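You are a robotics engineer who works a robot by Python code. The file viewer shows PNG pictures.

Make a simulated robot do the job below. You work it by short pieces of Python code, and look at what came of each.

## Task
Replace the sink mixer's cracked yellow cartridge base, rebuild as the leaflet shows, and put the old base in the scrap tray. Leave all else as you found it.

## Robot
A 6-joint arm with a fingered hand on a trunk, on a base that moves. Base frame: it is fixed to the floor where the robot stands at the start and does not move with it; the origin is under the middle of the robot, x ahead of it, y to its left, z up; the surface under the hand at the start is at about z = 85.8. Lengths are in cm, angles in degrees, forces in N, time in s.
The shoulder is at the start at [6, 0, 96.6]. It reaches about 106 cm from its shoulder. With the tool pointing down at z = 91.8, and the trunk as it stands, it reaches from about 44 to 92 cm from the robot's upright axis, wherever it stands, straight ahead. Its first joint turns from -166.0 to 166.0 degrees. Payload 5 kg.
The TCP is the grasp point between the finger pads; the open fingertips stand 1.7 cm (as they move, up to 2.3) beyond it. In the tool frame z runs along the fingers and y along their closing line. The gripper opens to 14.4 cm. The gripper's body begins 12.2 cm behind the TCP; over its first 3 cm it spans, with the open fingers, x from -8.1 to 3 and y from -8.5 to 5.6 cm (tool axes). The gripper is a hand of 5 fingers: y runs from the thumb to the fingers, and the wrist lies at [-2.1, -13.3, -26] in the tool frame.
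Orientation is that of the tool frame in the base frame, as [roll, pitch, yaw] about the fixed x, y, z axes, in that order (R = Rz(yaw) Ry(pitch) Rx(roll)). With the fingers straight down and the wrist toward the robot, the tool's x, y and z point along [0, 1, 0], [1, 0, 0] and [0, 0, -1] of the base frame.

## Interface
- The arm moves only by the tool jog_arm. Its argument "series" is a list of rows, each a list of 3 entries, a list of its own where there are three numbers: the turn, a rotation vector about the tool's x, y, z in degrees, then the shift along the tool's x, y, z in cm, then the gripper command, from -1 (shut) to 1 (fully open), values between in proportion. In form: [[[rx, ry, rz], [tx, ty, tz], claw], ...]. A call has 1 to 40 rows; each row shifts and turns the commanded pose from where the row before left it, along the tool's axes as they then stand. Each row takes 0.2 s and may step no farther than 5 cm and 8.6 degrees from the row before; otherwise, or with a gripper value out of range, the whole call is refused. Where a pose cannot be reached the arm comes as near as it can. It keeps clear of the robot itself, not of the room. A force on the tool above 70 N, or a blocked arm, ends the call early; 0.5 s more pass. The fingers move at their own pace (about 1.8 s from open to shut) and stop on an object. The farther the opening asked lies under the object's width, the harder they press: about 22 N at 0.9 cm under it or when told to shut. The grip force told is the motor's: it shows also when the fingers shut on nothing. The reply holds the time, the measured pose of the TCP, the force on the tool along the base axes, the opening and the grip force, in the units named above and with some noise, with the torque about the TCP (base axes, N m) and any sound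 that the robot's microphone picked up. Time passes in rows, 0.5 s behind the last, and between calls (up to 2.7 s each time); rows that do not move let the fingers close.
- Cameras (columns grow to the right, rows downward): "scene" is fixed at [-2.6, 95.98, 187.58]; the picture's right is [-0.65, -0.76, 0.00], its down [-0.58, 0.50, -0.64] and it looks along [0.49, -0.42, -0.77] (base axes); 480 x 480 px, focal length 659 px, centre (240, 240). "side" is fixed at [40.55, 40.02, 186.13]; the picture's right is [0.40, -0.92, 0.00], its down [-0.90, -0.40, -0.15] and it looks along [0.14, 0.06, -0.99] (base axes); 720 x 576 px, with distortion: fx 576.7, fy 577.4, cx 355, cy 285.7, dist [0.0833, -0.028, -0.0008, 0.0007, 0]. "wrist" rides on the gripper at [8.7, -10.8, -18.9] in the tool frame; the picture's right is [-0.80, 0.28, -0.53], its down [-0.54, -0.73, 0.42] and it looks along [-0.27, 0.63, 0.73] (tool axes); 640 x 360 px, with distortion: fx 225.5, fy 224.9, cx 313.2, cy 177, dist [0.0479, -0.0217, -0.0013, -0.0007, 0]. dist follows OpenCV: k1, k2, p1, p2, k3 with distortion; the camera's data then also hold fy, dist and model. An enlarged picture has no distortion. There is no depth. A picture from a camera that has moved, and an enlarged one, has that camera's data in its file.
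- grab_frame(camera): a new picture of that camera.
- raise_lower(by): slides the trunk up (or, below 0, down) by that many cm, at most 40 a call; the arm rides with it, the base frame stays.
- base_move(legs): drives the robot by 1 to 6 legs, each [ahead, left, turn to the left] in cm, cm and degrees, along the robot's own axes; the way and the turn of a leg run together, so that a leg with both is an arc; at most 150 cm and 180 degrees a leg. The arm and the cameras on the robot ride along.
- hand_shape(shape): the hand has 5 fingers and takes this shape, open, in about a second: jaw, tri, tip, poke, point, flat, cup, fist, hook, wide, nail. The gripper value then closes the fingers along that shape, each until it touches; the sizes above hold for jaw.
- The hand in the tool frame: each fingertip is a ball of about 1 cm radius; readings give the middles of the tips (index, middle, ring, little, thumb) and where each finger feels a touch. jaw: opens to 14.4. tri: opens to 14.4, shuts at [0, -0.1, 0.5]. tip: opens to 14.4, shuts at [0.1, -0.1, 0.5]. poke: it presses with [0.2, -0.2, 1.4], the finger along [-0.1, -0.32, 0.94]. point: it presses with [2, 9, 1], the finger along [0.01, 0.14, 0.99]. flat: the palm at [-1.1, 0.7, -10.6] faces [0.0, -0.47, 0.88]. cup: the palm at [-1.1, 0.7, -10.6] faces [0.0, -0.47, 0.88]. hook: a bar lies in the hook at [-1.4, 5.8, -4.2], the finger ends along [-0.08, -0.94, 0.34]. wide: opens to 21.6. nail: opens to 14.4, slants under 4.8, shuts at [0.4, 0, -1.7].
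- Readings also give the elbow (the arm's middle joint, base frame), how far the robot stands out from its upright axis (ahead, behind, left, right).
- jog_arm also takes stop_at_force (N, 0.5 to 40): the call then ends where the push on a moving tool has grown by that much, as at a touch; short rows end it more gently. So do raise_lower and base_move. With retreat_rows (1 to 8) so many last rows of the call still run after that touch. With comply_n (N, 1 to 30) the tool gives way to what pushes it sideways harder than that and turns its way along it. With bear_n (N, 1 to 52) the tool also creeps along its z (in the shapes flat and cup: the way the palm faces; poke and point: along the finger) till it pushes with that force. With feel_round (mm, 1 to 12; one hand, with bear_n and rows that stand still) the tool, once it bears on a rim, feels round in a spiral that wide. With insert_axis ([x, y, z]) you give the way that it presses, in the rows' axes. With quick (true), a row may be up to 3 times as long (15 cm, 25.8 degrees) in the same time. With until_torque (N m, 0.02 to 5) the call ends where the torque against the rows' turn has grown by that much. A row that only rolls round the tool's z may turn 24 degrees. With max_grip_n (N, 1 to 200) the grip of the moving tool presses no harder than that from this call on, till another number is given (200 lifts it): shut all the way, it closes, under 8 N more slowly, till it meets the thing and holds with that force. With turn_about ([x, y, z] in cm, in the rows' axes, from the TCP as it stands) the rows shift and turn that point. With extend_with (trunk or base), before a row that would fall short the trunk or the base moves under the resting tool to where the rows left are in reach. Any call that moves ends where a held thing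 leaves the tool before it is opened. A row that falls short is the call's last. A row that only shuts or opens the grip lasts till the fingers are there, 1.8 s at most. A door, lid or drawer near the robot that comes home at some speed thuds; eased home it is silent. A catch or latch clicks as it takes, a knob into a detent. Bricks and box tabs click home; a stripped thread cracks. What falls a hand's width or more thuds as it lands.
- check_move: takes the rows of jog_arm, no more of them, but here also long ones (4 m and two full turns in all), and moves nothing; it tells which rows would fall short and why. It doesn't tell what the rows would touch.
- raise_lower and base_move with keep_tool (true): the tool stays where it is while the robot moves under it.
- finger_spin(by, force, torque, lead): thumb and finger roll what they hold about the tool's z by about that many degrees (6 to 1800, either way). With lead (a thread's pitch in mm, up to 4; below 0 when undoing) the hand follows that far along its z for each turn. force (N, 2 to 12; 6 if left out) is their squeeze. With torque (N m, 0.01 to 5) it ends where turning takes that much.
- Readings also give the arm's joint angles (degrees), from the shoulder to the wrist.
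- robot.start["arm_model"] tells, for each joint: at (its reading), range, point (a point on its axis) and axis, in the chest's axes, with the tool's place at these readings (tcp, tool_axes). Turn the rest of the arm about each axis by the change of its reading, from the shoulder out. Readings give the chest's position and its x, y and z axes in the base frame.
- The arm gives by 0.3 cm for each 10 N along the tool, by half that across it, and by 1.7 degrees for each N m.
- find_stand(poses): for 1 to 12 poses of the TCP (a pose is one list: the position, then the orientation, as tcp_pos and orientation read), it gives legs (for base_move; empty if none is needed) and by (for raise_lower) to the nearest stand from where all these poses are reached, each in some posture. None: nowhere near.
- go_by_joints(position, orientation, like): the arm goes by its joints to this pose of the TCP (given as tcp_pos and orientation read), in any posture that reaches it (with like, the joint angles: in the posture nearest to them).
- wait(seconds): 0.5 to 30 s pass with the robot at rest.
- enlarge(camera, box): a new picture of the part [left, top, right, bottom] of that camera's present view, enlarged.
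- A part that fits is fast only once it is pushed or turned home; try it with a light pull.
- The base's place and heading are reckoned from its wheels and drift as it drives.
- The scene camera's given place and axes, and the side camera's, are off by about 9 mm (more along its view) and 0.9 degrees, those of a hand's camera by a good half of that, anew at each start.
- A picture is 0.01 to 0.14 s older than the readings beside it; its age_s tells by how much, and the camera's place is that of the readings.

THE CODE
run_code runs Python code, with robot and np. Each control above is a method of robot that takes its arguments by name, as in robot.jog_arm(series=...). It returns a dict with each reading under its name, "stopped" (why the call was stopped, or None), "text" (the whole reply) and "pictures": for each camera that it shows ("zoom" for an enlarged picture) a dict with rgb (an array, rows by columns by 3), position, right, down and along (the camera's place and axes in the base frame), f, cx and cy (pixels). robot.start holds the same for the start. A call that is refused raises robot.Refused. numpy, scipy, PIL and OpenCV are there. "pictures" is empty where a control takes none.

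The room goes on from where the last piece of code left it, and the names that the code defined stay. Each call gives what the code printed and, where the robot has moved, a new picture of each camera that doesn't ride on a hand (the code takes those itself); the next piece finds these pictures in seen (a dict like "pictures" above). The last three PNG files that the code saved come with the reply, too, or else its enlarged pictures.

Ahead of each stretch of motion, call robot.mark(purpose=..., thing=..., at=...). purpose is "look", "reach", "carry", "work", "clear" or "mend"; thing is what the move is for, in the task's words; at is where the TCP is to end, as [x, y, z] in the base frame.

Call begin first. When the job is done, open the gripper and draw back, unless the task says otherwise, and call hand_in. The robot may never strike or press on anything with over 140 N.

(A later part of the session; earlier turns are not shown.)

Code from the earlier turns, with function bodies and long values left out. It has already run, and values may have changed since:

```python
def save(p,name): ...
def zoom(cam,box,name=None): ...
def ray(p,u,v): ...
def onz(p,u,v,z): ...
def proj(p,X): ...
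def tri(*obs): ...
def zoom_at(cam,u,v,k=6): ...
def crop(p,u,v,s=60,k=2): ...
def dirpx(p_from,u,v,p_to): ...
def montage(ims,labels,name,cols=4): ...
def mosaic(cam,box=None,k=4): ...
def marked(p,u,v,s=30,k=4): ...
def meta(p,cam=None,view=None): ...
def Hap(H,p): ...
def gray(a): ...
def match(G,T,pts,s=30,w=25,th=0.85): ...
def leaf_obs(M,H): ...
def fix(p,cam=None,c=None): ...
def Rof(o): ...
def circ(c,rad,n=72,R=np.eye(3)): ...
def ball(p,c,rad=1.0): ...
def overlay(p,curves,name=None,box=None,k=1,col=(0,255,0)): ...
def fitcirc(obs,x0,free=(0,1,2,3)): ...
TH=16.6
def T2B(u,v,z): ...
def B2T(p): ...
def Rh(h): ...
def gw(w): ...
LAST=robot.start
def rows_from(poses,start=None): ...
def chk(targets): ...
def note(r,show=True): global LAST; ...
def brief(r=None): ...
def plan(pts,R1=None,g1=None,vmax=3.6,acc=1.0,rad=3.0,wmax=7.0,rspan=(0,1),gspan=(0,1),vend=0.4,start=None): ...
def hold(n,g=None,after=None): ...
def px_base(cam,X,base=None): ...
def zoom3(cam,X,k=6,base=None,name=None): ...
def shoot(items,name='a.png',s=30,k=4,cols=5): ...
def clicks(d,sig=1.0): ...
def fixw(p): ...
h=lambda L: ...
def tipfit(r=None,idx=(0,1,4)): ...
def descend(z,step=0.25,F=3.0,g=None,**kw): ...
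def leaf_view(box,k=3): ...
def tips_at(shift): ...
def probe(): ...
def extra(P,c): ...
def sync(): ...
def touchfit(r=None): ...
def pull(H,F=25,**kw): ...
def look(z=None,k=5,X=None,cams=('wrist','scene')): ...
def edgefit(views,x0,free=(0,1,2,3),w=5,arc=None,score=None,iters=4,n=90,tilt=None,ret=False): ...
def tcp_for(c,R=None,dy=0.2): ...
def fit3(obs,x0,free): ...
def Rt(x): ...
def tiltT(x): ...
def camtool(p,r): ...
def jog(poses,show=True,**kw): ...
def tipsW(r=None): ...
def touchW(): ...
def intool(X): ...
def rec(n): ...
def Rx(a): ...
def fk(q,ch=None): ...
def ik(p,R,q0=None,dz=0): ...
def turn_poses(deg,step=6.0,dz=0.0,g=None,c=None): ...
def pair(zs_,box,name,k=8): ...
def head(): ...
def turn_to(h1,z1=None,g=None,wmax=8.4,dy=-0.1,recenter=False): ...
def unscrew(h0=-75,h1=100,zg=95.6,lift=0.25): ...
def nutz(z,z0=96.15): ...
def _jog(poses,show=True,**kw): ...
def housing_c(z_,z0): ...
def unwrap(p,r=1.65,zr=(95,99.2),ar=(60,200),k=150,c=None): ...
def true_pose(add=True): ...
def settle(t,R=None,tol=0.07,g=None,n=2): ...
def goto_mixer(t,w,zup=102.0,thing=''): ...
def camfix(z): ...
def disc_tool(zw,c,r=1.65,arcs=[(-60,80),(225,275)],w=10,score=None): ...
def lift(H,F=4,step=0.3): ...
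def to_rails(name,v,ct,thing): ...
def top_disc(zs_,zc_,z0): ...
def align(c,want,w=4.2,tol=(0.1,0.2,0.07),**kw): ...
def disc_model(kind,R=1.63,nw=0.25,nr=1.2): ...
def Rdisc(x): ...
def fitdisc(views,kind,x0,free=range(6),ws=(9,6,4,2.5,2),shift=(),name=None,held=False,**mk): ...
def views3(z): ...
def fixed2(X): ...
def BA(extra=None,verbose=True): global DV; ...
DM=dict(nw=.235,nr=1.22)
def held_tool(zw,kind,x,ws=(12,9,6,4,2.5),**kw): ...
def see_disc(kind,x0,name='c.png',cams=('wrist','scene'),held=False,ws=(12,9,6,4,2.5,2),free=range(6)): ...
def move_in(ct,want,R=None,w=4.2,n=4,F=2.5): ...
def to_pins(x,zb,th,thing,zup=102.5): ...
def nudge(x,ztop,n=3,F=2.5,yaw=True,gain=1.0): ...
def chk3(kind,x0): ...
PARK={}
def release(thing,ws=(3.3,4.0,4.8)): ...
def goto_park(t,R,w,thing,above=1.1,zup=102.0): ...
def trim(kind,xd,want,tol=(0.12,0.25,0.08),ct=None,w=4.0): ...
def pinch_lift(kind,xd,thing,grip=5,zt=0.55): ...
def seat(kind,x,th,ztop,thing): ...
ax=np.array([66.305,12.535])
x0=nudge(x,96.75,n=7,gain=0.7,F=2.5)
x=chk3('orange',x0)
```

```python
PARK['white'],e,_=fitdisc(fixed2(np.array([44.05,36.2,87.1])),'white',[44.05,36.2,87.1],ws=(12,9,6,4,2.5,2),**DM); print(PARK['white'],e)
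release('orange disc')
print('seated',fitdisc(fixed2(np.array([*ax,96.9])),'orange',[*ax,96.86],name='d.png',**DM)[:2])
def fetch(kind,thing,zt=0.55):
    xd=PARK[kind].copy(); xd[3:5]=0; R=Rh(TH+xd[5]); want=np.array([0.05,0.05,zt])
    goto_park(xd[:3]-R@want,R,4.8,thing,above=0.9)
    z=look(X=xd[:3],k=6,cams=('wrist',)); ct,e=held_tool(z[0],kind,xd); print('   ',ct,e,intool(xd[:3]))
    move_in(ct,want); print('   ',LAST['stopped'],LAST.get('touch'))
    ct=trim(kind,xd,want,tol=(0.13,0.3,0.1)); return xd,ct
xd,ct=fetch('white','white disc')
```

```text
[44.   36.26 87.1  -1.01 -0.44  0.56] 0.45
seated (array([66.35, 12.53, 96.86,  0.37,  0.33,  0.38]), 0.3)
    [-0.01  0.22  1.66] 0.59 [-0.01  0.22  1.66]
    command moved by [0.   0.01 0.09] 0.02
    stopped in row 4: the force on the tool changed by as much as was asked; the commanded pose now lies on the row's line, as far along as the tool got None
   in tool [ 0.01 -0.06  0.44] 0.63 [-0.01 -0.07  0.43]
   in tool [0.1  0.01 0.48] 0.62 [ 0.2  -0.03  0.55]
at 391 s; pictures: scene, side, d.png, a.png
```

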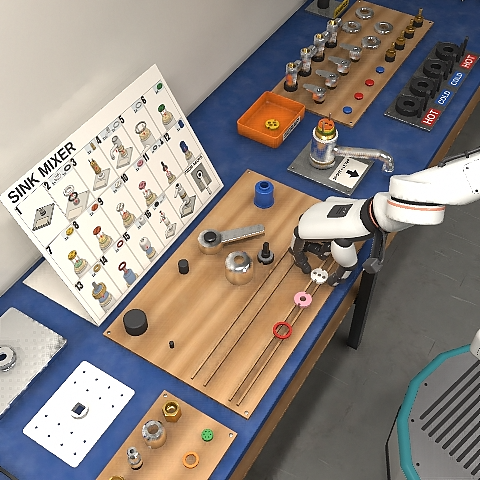

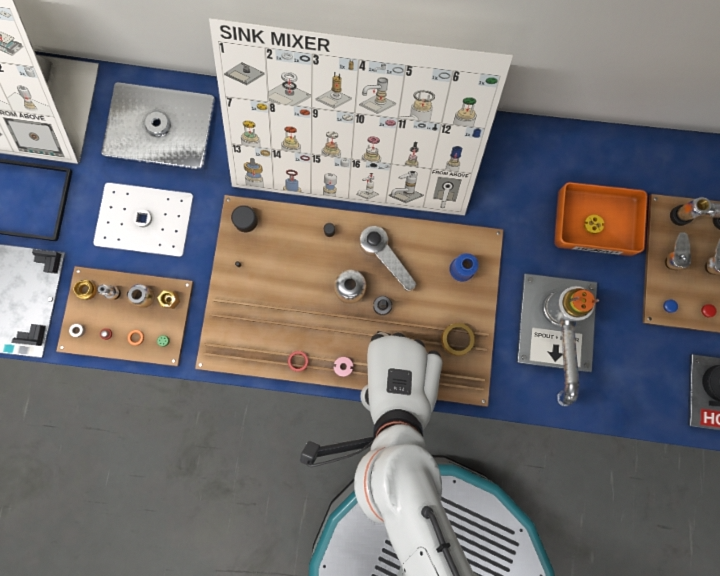

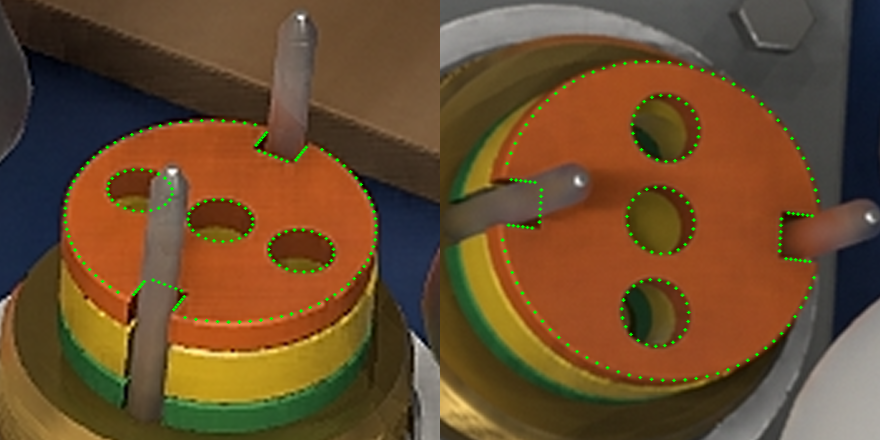

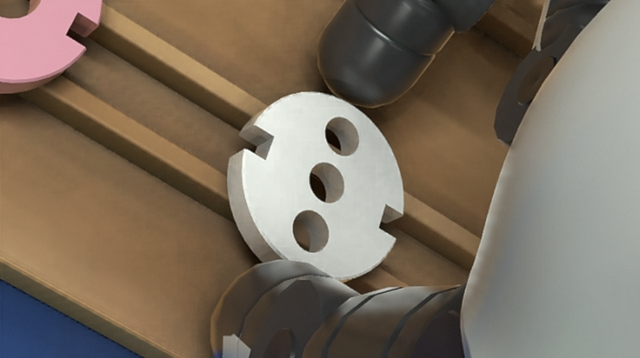

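```python
x=pinch_lift('white',xd,'white disc',grip=6,zt=0.5)
assert LAST['grip_width']>2.2 and abs(x[3])<6 and abs(x[4])<6
x=chk3('white',to_pins(x,99.3,0.6,'white disc'))
```

```text
touch [[0.13, 1.63, 0.56], None, None, None, [0.12, -1.62, 0.52]] 3.05 6.2 [0.24, -0.05, 0.76]
   touch [[0.09, 1.59, 0.62], None, None, None, [0.1, -1.58, 0.52]] 3.06 5.9 None
   held [44.19 36.38 88.65 -0.19 -1.15  0.81] 0.62 [0.11 0.11 0.5 ]
t 398.7 tcp [66.24, 12.45, 100.51] ori [179.9, 0.3, 106.5] F [0.6, -1.1, -0.9] M [-0.01, -0.01, 0.04] w 3.06 gf 6.7 stop None
    fingertips: [[0.11, 2.34, 0.5], [-1.25, -0.24, -8.29], [-3.53, -0.68, -9.27], [-5.26, -0.76, -10.02], [0.09, -2.54, 0.35]]
    touch: [[0.06, 1.7, 0.62], -, -, -, [0.09, -1.67, 0.49]]
    joint angles: [-8.0, 5.7, 0.0, 96.5, -5.2, 47.9, -25.0]
    joints allow a turn about the tool's z of: [120.0, -100.0]
    cmd [ 66.24  12.41 100.41] true [ 66.25  12.4  100.49] dT [ 0.01 -0.01  0.08] drot [-0.32 -0.09 -0.01]
    white [ 66.32  12.58 100.02   0.31  -0.27   0.44] err 0.44 tool [0.15 0.12 0.47] T [ 67.15  -6.9  100.02] [1.32 1.63]
   off [  0.03   0.03 100.02]
at 399 s; pictures: scene, side, b.png, c.png, d.png
```

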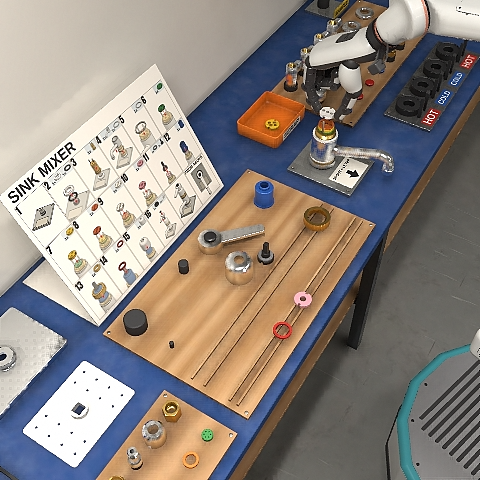

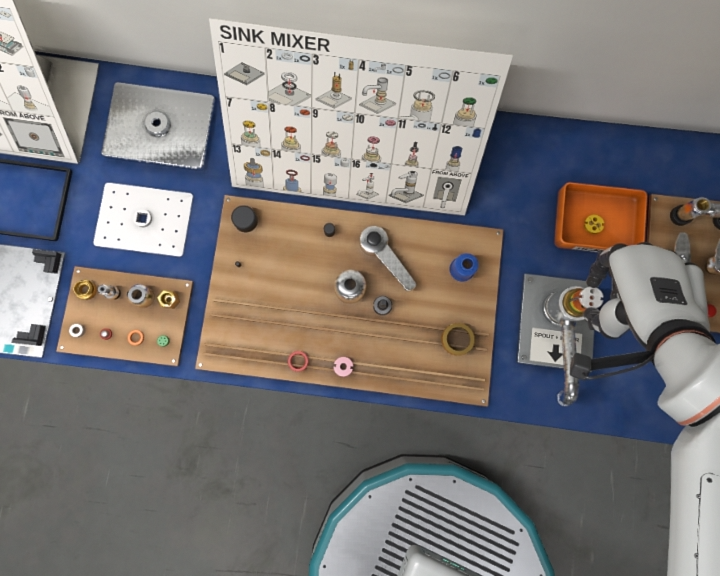

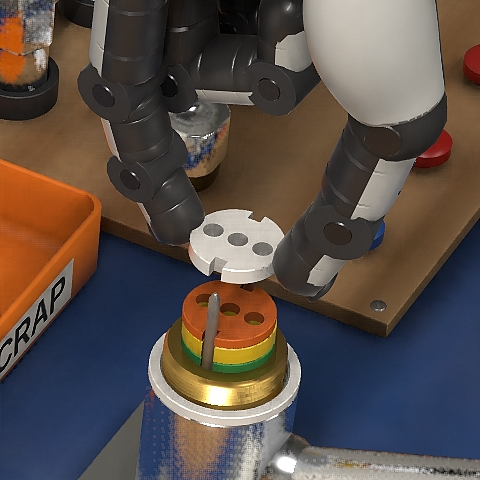

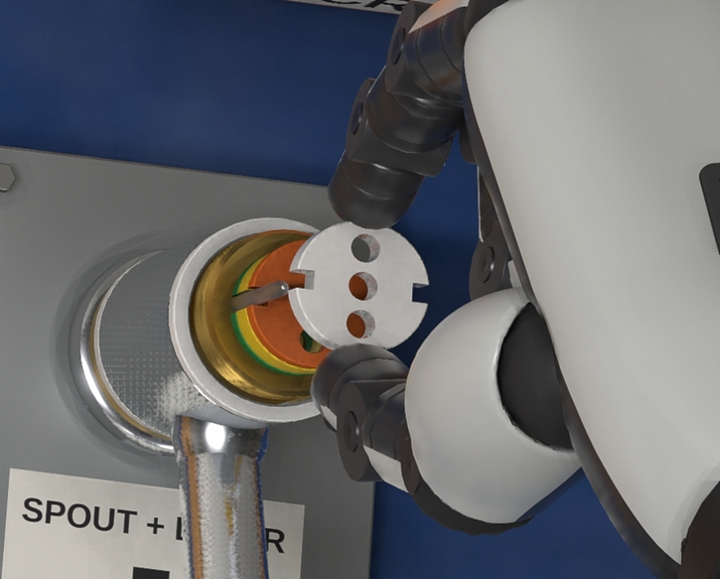

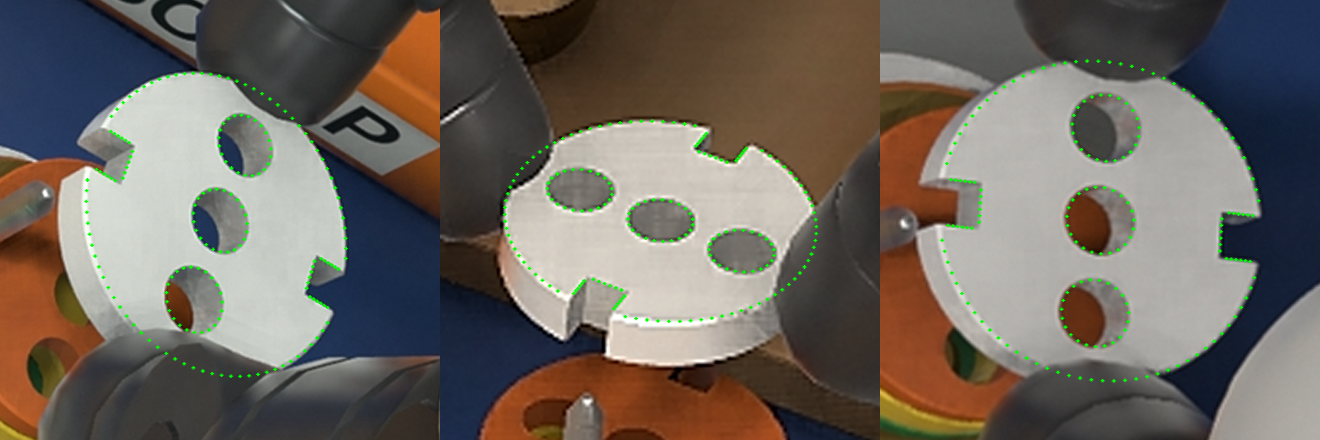

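```python
robot.mark(purpose='work',thing='white disc',at=[*ax,98.0])
x=chk3('white',nudge(x,99.5,n=3,gain=0.7))
brief()
```

```text
F [-0.9, -0.8, -0.4] None grip 5.8 []
    white [66.28 12.6  99.55  0.39 -0.31  0.45] err 0.42 tool [0.11 0.12 0.41] T [67.12 -6.87 99.55] [-2.55  1.77]
   off [-0.    0.06 99.55]
t 399.6 tcp [66.14, 12.48, 99.94] ori [179.9, 0.3, 106.5] F [-0.9, -0.8, -0.4] M [0.01, -0.01, 0.02] w 3.06 gf 5.8 stop None
    fingertips: [[0.11, 2.34, 0.5], [-1.25, -0.24, -8.29], [-3.53, -0.68, -9.27], [-5.26, -0.76, -10.02], [0.09, -2.54, 0.35]]
    touch: [[0.12, 1.74, 0.59], -, -, -, [0.21, -1.6, 0.35]]
    joint angles: [-8.0, 5.8, 0.0, 97.1, -4.9, 47.2, -24.9]
    joints allow a turn about the tool's z of: [120.0, -100.0]
at 400 s; pictures: scene, side, b.png, c.png, d.png
```

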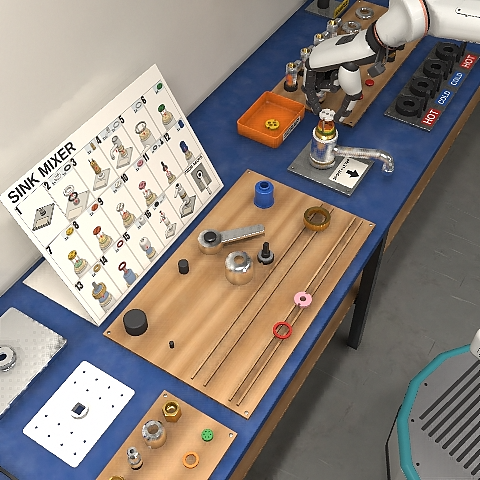

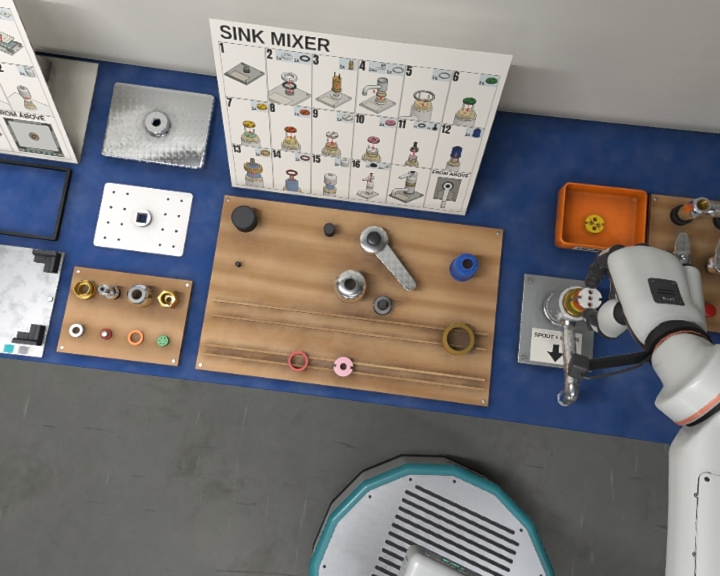

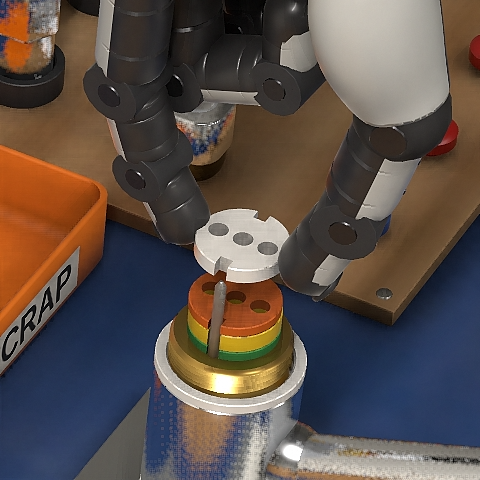

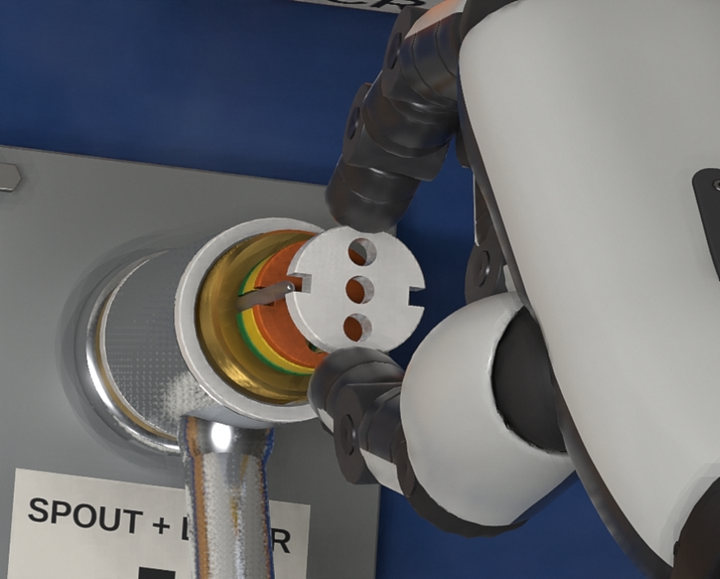

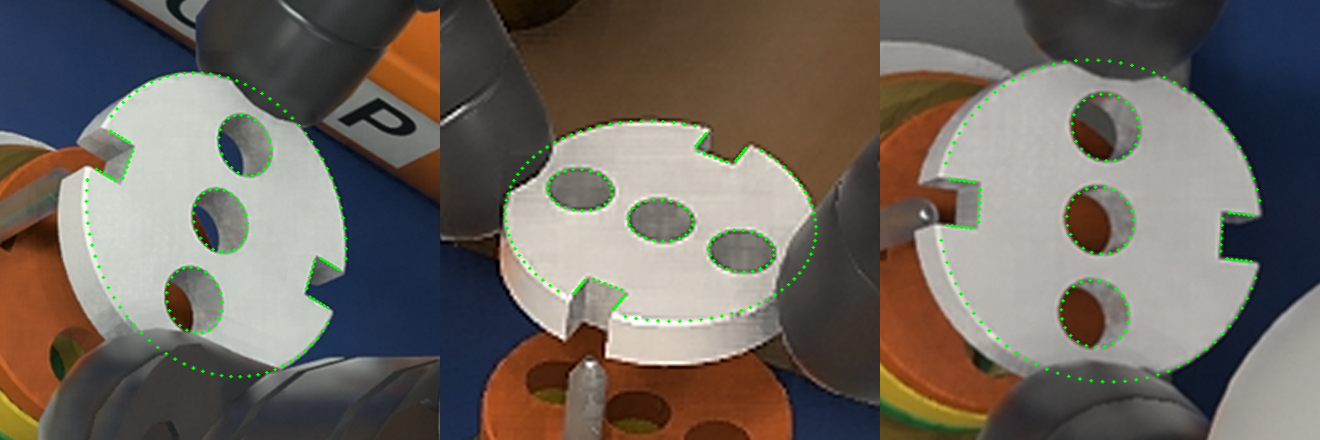

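```python
x=chk3('white',nudge(x,98.3,n=6,gain=0.8))
brief()
```

```text
F [1.3, 0.0, 0.7] None grip 5.6 []
    white [66.28 12.54 98.28  0.68  0.01  0.27] err 0.44 tool [0.14 0.16 0.36] T [67.1  -6.92 98.28] [-2.4   2.49]
   off [-0.02  0.01 98.28]
t 401.2 tcp [66.21, 12.34, 98.59] ori [179.9, 0.3, 106.5] F [1.3, 0.0, 0.7] M [0.01, -0.02, -0.01] w 3.04 gf 5.6 stop None
    fingertips: [[-0.04, 2.51, 0.56], [-1.25, -0.24, -8.29], [-3.53, -0.68, -9.27], [-5.26, -0.76, -10.02], [0.09, -2.54, 0.35]]
    touch: [[0.12, 1.71, 0.67], -, -, -, [0.05, -1.55, 0.39]]
    joint angles: [-7.9, 6.0, 0.0, 98.6, -4.0, 45.1, -24.8]
    joints allow a turn about the tool's z of: [130.0, -100.0]
at 401 s; pictures: scene, side, b.png, c.png, d.png
```

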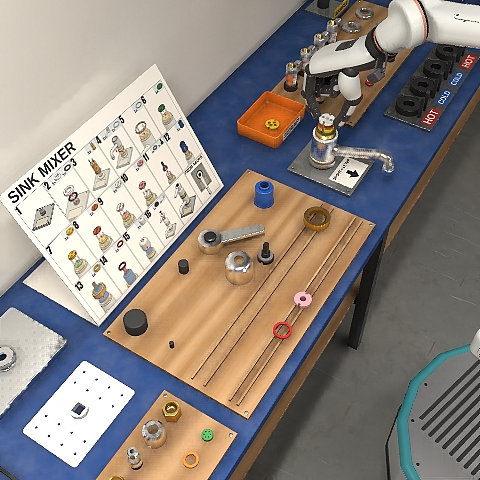

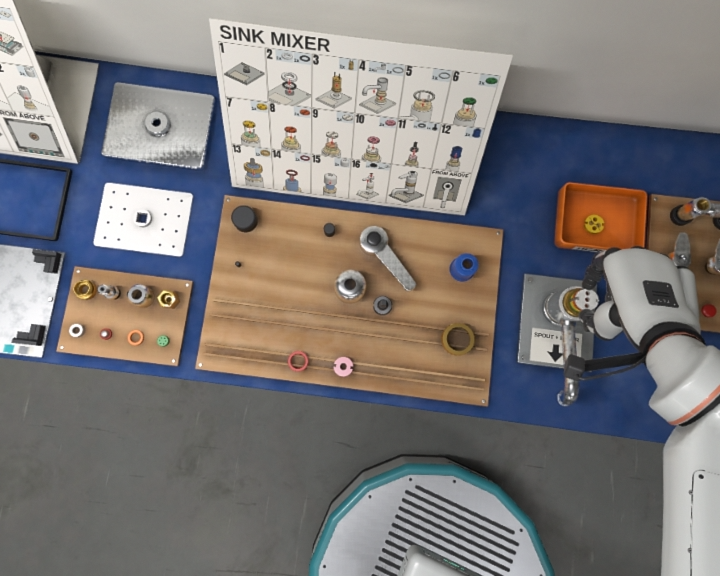

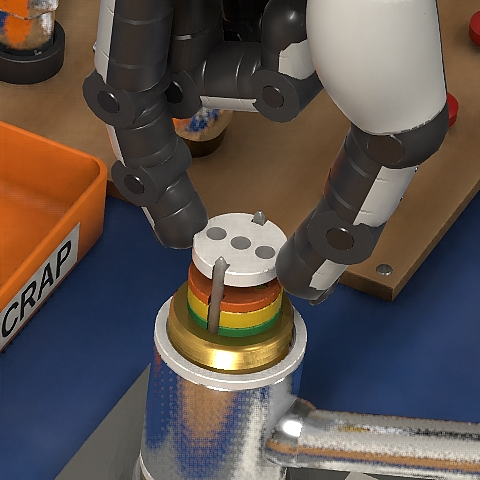

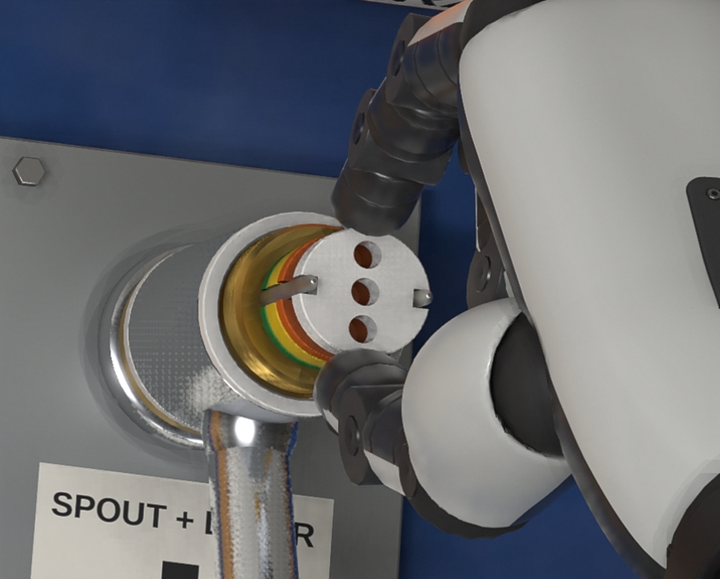

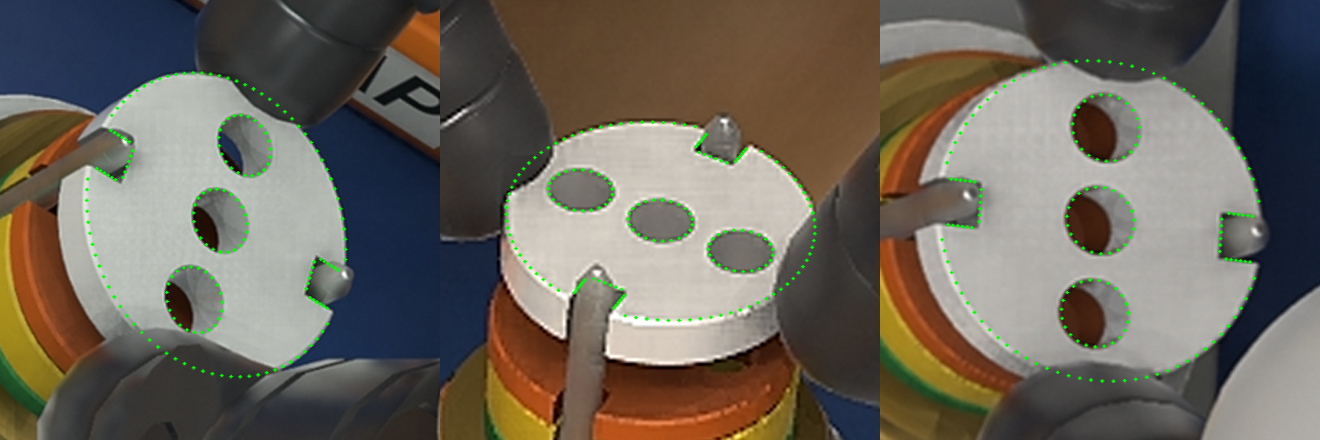

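```python
x0=nudge(x,97.46-0.22,n=6,gain=0.7,F=2.2); x0[2]=max(x0[2],97.46)
x=chk3('white',x0); brief()
```

```text
F [0.6, 0.4, 0.7] None grip 3.3 []
    white [66.3  12.49 97.45  0.98  0.19  0.24] err 0.46 tool [0.18 0.12 0.35] T [67.11 -6.97 97.45] [-0.44  0.76]
   off [-0.02 -0.04 97.45]
t 402.9 tcp [66.17, 12.33, 97.79] ori [-179.8, -0.1, 106.4] F [0.6, 0.4, 0.7] M [0.02, 0.03, -0.02] w 3.24 gf 3.3 stop None
    fingertips: [[0.01, 2.44, 0.5], [-1.15, -0.53, -7.63], [-3.5, -0.75, -8.73], [-5.22, -0.99, -9.46], [0.13, -2.57, 0.42]]
    touch: [[0.09, 1.71, 0.58], -, -, -, [0.14, -1.58, 0.3]]
    joint angles: [-7.6, 6.5, 0.0, 99.2, -2.8, 44.3, -25.4]
    joints allow a turn about the tool's z of: [130.0, -100.0]
at 403 s; pictures: scene, side, b.png, c.png, d.png
```

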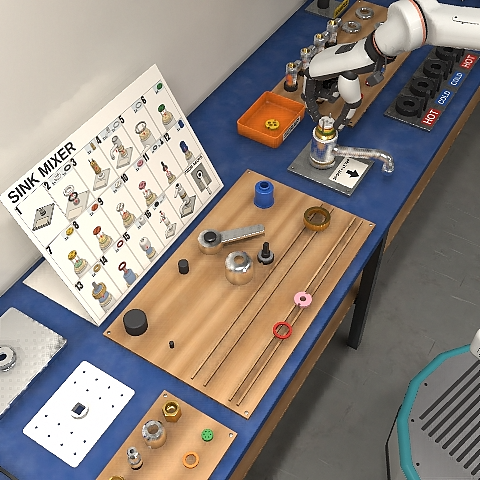

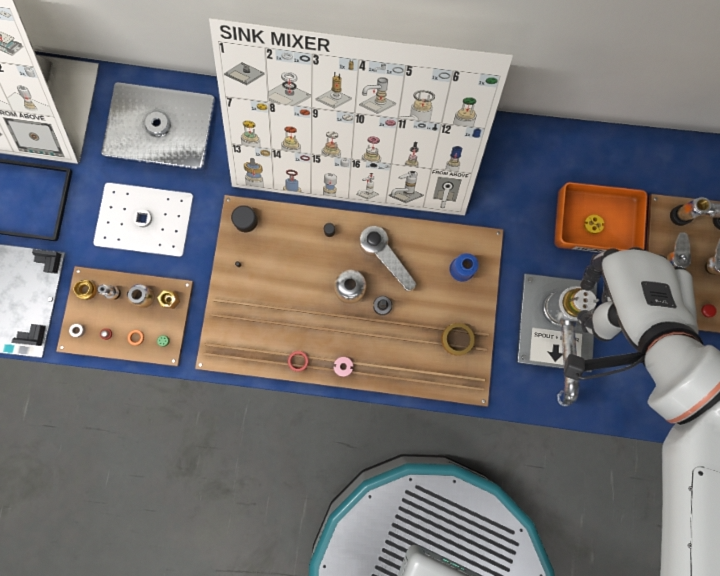

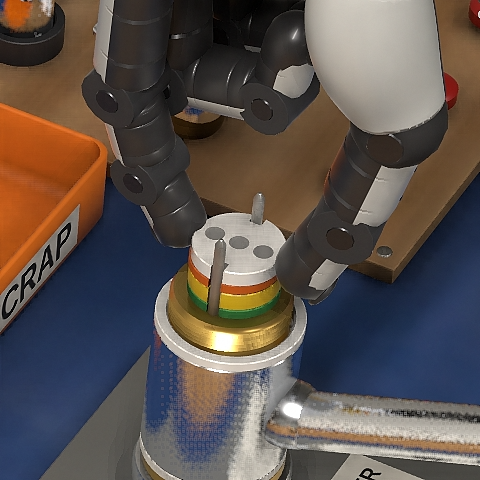

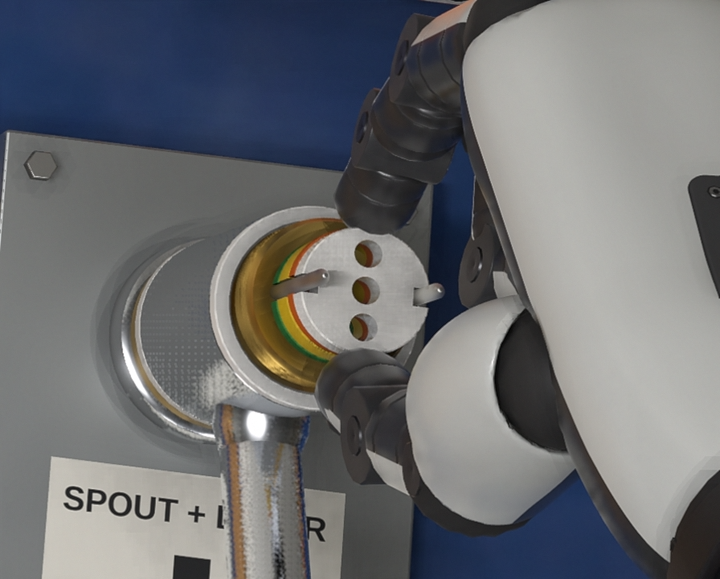

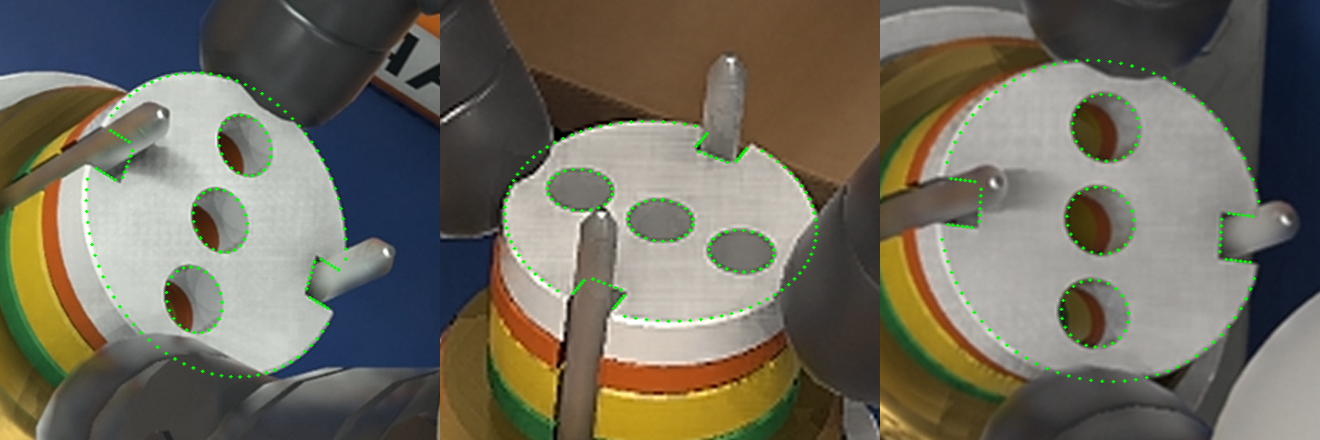

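```python
release('white disc')
print(PARK['pink'])
xd,ct=fetch('pink','pink disc'); brief()
z=look(X=xd[:3],k=6,cams=('wrist','scene'))
xw,e,_=fitdisc(fixed2([*ax,97.46]),'white',[*ax,97.46,0,0,0],name='c.png',ws=(6,4,2.5,2),**DM); print(xw,e)
```

```text
[42.2  42.43 87.09 -0.88 -0.42 -0.32]
    [ 0.04 -0.    1.5 ] 0.45 [0.07 0.03 1.49]
    None [[0.34, 3.37, 1.87], None, None, None, None]
   in tool [-0.11  0.15  0.6 ] 0.46 [-0.14  0.16  0.58]
   in tool [0.08 0.05 0.49] 0.51 [0.14 0.08 0.5 ]
t 411.4 tcp [42.19, 42.32, 87.6] ori [-179.8, 0.0, 106.4] F [0.8, 0.1, -1.1] M [0.06, 0.03, 0.04] w 4.17 gf 0.2 stop None
    fingertips: [[0.03, 2.91, 0.6], [-1.15, -0.67, -6.7], [-3.48, -0.97, -7.82], [-5.26, -1.15, -8.73], [-0.03, -3.08, 0.4]]
    joint angles: [-56.5, 4.2, 0.0, 117.0, -51.5, 42.0, 57.9]
    joints allow a turn about the tool's z of: [190.0, -20.0]
[66.29 12.51 97.43  0.03  0.27 -0.04] 0.46
at 411 s; pictures: scene, side, a.png, b.png, c.png
```

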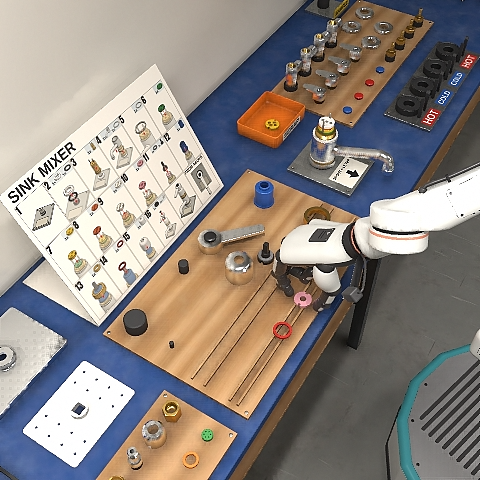

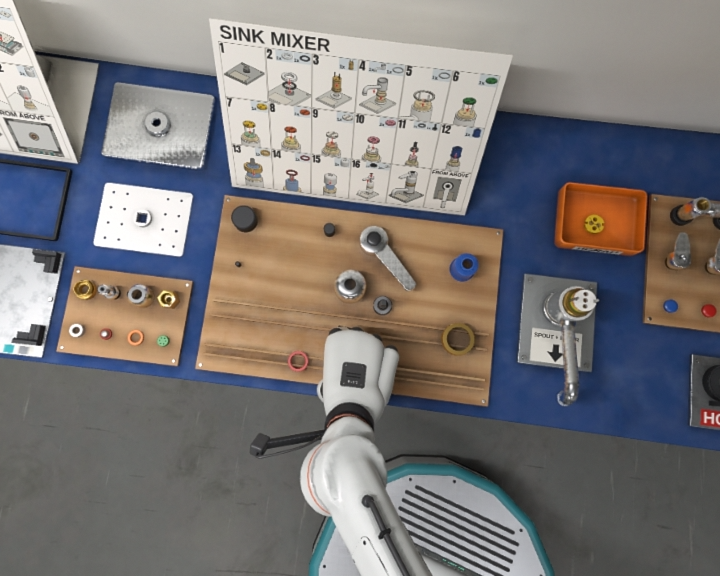

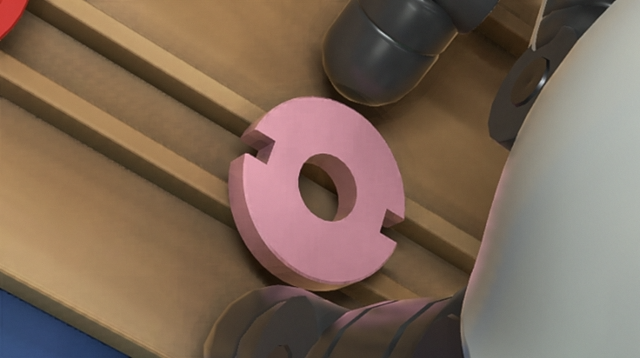

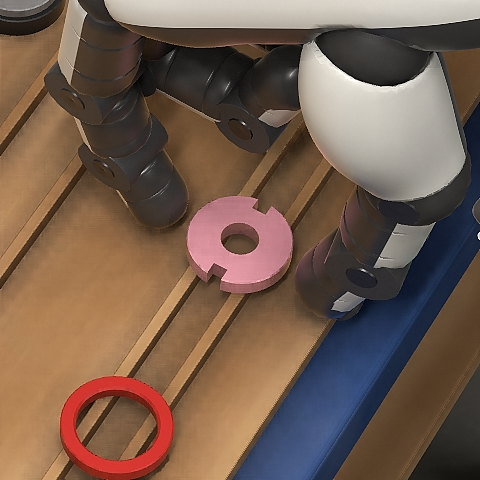

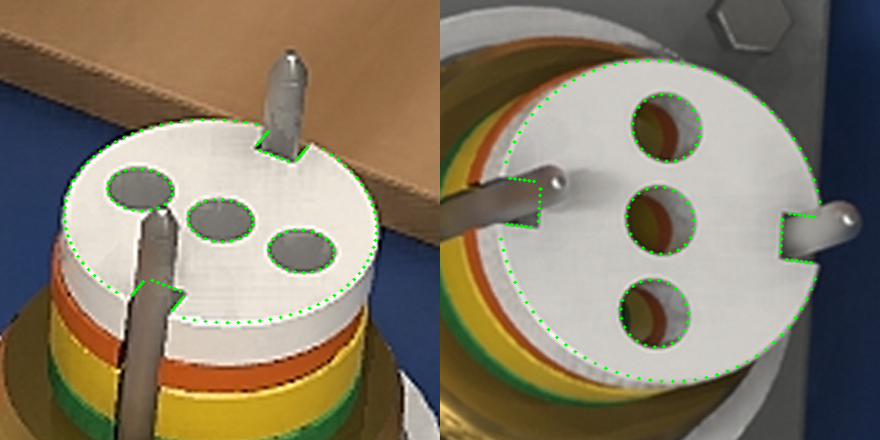

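```python
x=pinch_lift('pink',xd,'pink disc',grip=6,zt=0.5); brief()
```

```text
touch [[0.1, 1.76, 0.65], None, None, None, [0.04, -1.57, 0.51]] 2.92 2.4 [0.12, 0.05, 1.21]
   touch [[0.03, 1.7, 0.67], None, None, None, [0.09, -1.58, 0.41]] 3.18 3.1 None
   held [42.27 42.52 88.49  0.57 -1.32  0.48] 0.28 [0.12 0.13 0.5 ]
t 414.6 tcp [42.21, 42.31, 88.96] ori [-179.8, 0.0, 106.4] F [1.1, 1.3, -0.3] M [-0.03, -0.01, 0.0] w 3.18 gf 3.1 stop None
    fingertips: [[0.06, 2.47, 0.48], [-1.19, -0.47, -7.53], [-3.5, -0.84, -8.75], [-5.2, -1.02, -9.57], [-0.01, -2.67, 0.43]]
    touch: [[0.03, 1.7, 0.67], -, -, -, [0.09, -1.58, 0.41]]
    joint angles: [-56.5, 3.2, 0.0, 115.9, -50.4, 43.9, 55.2]
    joints allow a turn about the tool's z of: [190.0, -20.0]
at 415 s; pictures: scene, side, a.png, b.png, c.png
```

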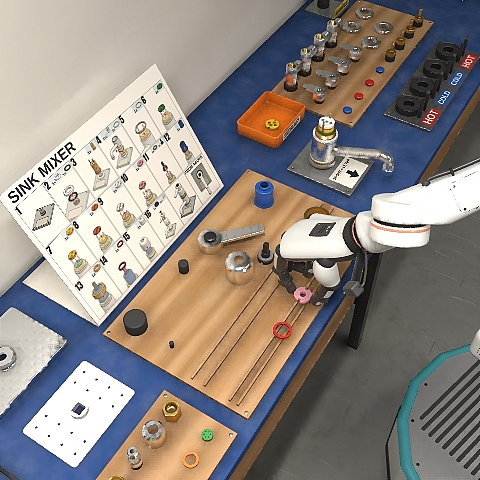

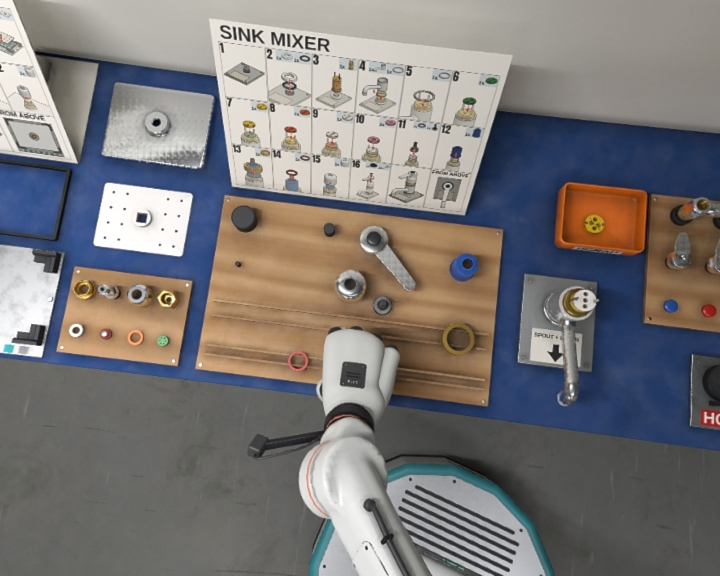

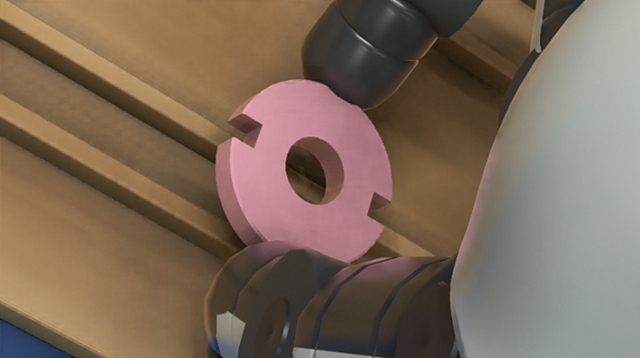

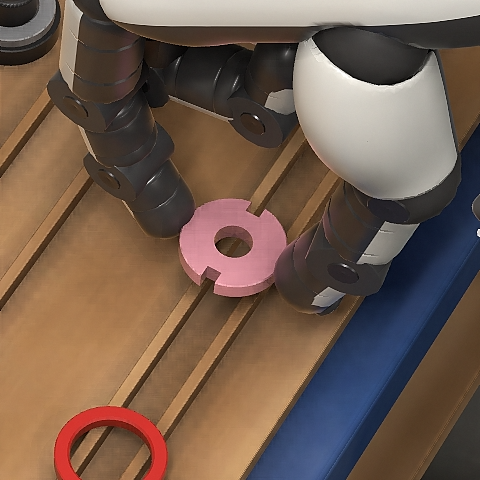

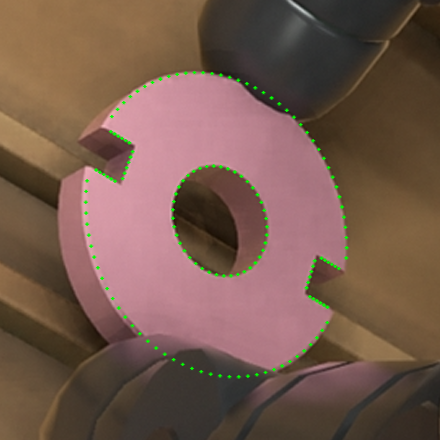

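```python
x=chk3('pink',to_pins(x,99.2,0.55,'pink disc')); brief()
```

```text
t 419.7 tcp [66.11, 12.24, 100.28] ori [-180.0, 0.2, 105.9] F [-0.7, -0.9, 0.0] M [0.04, -0.05, 0.0] w 3.09 gf 3.3 stop None
    fingertips: [[0.02, 2.55, 0.57], [-1.19, -0.47, -7.53], [-3.5, -0.84, -8.75], [-5.2, -1.02, -9.57], [0.0, -2.5, 0.38]]
    touch: [[0.11, 1.73, 0.49], -, -, -, [0.13, -1.65, 0.51]]
    joint angles: [-7.7, 5.7, 0.0, 96.6, -5.2, 48.0, -24.8]
    joints allow a turn about the tool's z of: [120.0, -100.0]
    cmd [ 66.22  12.38 100.25] true [ 66.18  12.18 100.29] dT [-0.09 -0.19  0.04] drot [-0.18  0.07  0.07]
    pink [66.31 12.39 99.86  0.43 -0.34 -1.54] err 0.26 tool [0.17 0.18 0.43] T [67.09 -7.07 99.86] [-0.91  3.62]
   off [-0.04 -0.14 99.86]
t 419.7 tcp [66.11, 12.24, 100.28] ori [-180.0, 0.2, 105.9] F [-0.7, -0.9, 0.0] M [0.04, -0.05, 0.0] w 3.09 gf 3.3 stop None
    fingertips: [[0.02, 2.55, 0.57], [-1.19, -0.47, -7.53], [-3.5, -0.84, -8.75], [-5.2, -1.02, -9.57], [0.0, -2.5, 0.38]]
    touch: [[0.11, 1.73, 0.49], -, -, -, [0.13, -1.65, 0.51]]
    joint angles: [-7.7, 5.7, 0.0, 96.6, -5.2, 48.0, -24.8]
    joints allow a turn about the tool's z of: [120.0, -100.0]
at 420 s; pictures: scene, side, b.png, c.png, d.png
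```

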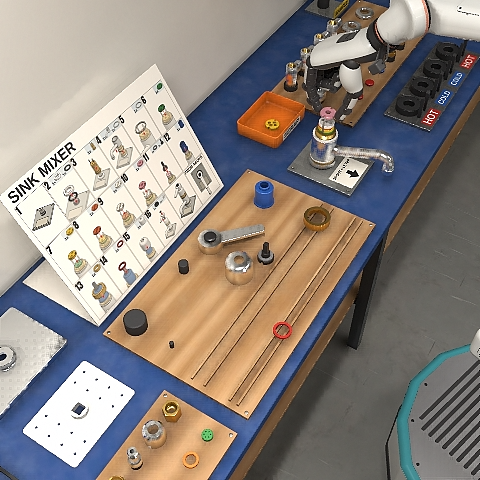

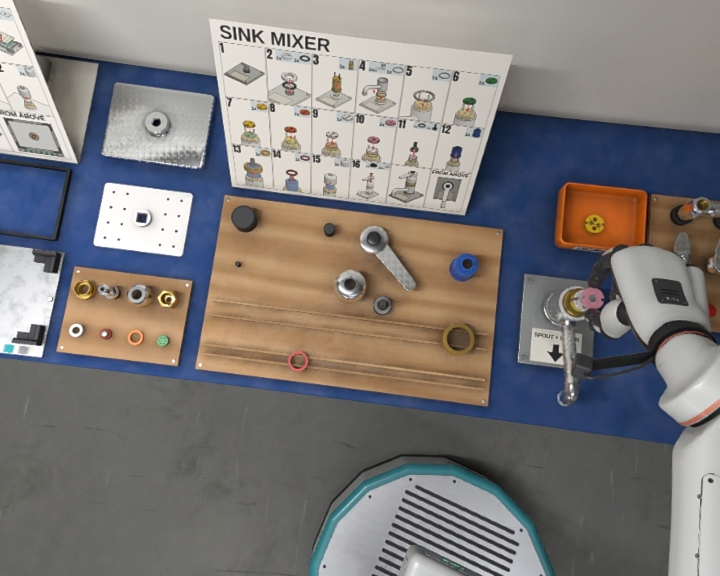

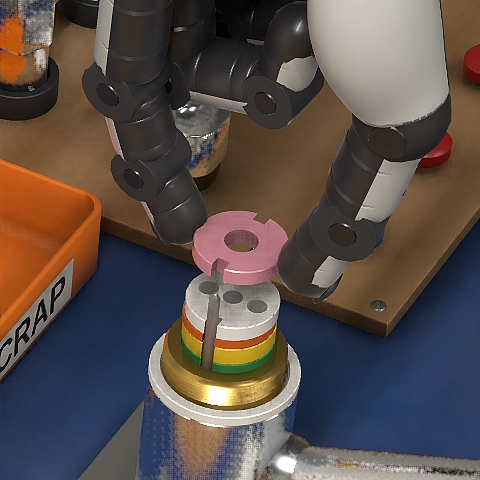

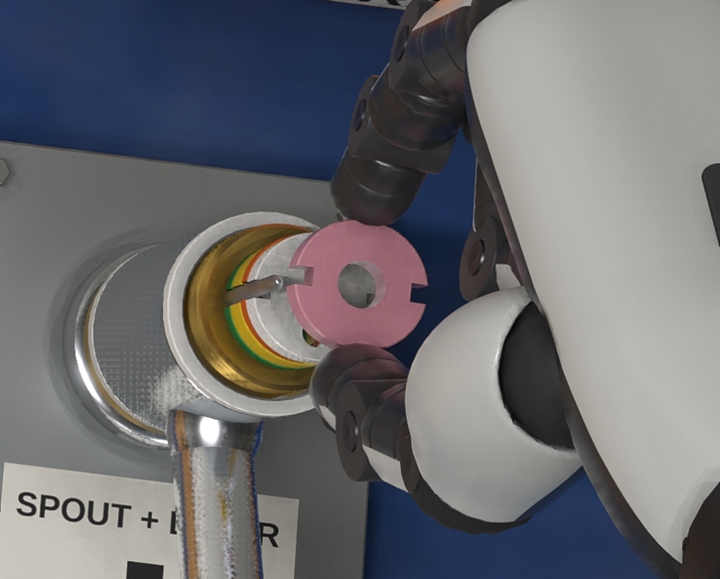

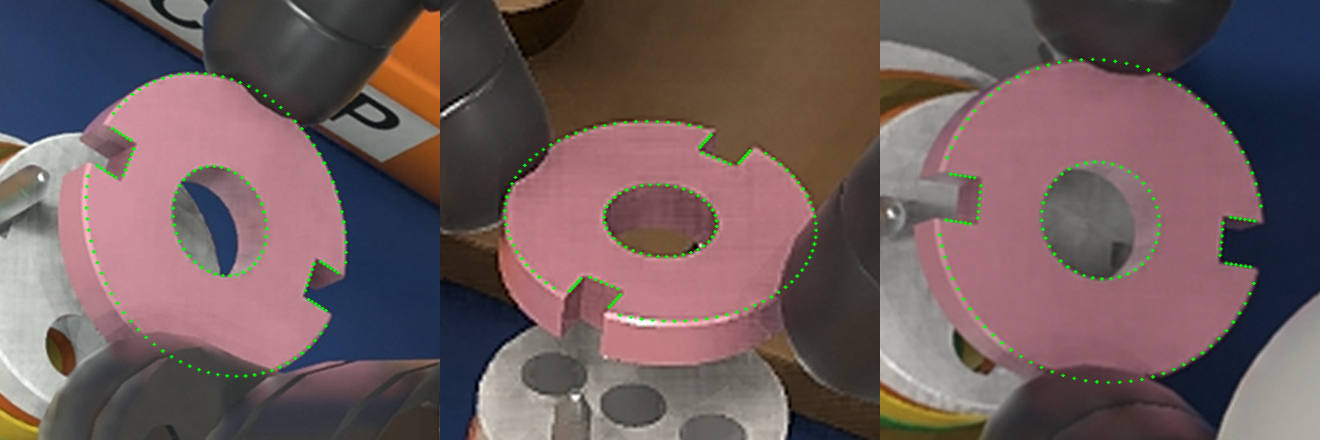

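```python
x=seat('pink',x,0.55,98.0,'pink disc'); brief()
```

```text
F [1.0, 0.5, -0.4] None grip 3.0 []
    pink [66.34 12.58 99.54  0.24 -0.4  -0.04] err 0.26 tool [0.13 0.18 0.44] T [67.17 -6.9  99.54] [-2.28  1.81]
   off [ 0.04  0.03 99.54]
    command moved by [-0.   -0.03  0.89] 0.02
   F [-1.4, -1.4, -0.3] stopped in row 7: the force on the tool changed by as much as was asked; the commanded pose now lies on the row's line, as far along as the tool got grip 3.3 []
    pink [66.33 12.58 98.56  1.33 -0.22  1.27] err 0.26 tool [0.11 0.01 0.39] T [67.15 -6.89 98.56] [-0.1 -0.5]
   off [ 0.03  0.04 98.56]
t 422.6 tcp [66.32, 12.44, 98.95] ori [-179.9, 0.3, 107.5] F [-1.4, -1.4, -0.3] M [0.0, 0.05, -0.02] w 3.28 gf 3.3 stop stopped in row 7: the force on the tool changed by as much as was asked; the commanded pose now lies on the row's line, as far along as the tool got
    fingertips: [[0.15, 2.51, 0.52], [-1.19, -0.47, -7.53], [-3.5, -0.84, -8.75], [-5.2, -1.02, -9.57], [-0.05, -2.55, 0.44]]
    touch: [[0.12, 1.68, 0.49], -, -, -, [0.11, -1.7, 0.47]]
    joint angles: [-7.7, 6.4, 0.0, 97.6, -3.1, 46.3, -27.0]
    joints allow a turn about the tool's z of: [130.0, -100.0]
    stopped in row 7: the force on the tool changed by as much as was asked; the commanded pose now lies on the row's line, as far along as the tool got
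at 423 s; pictures: scene, side, b.png, c.png, d.png
```

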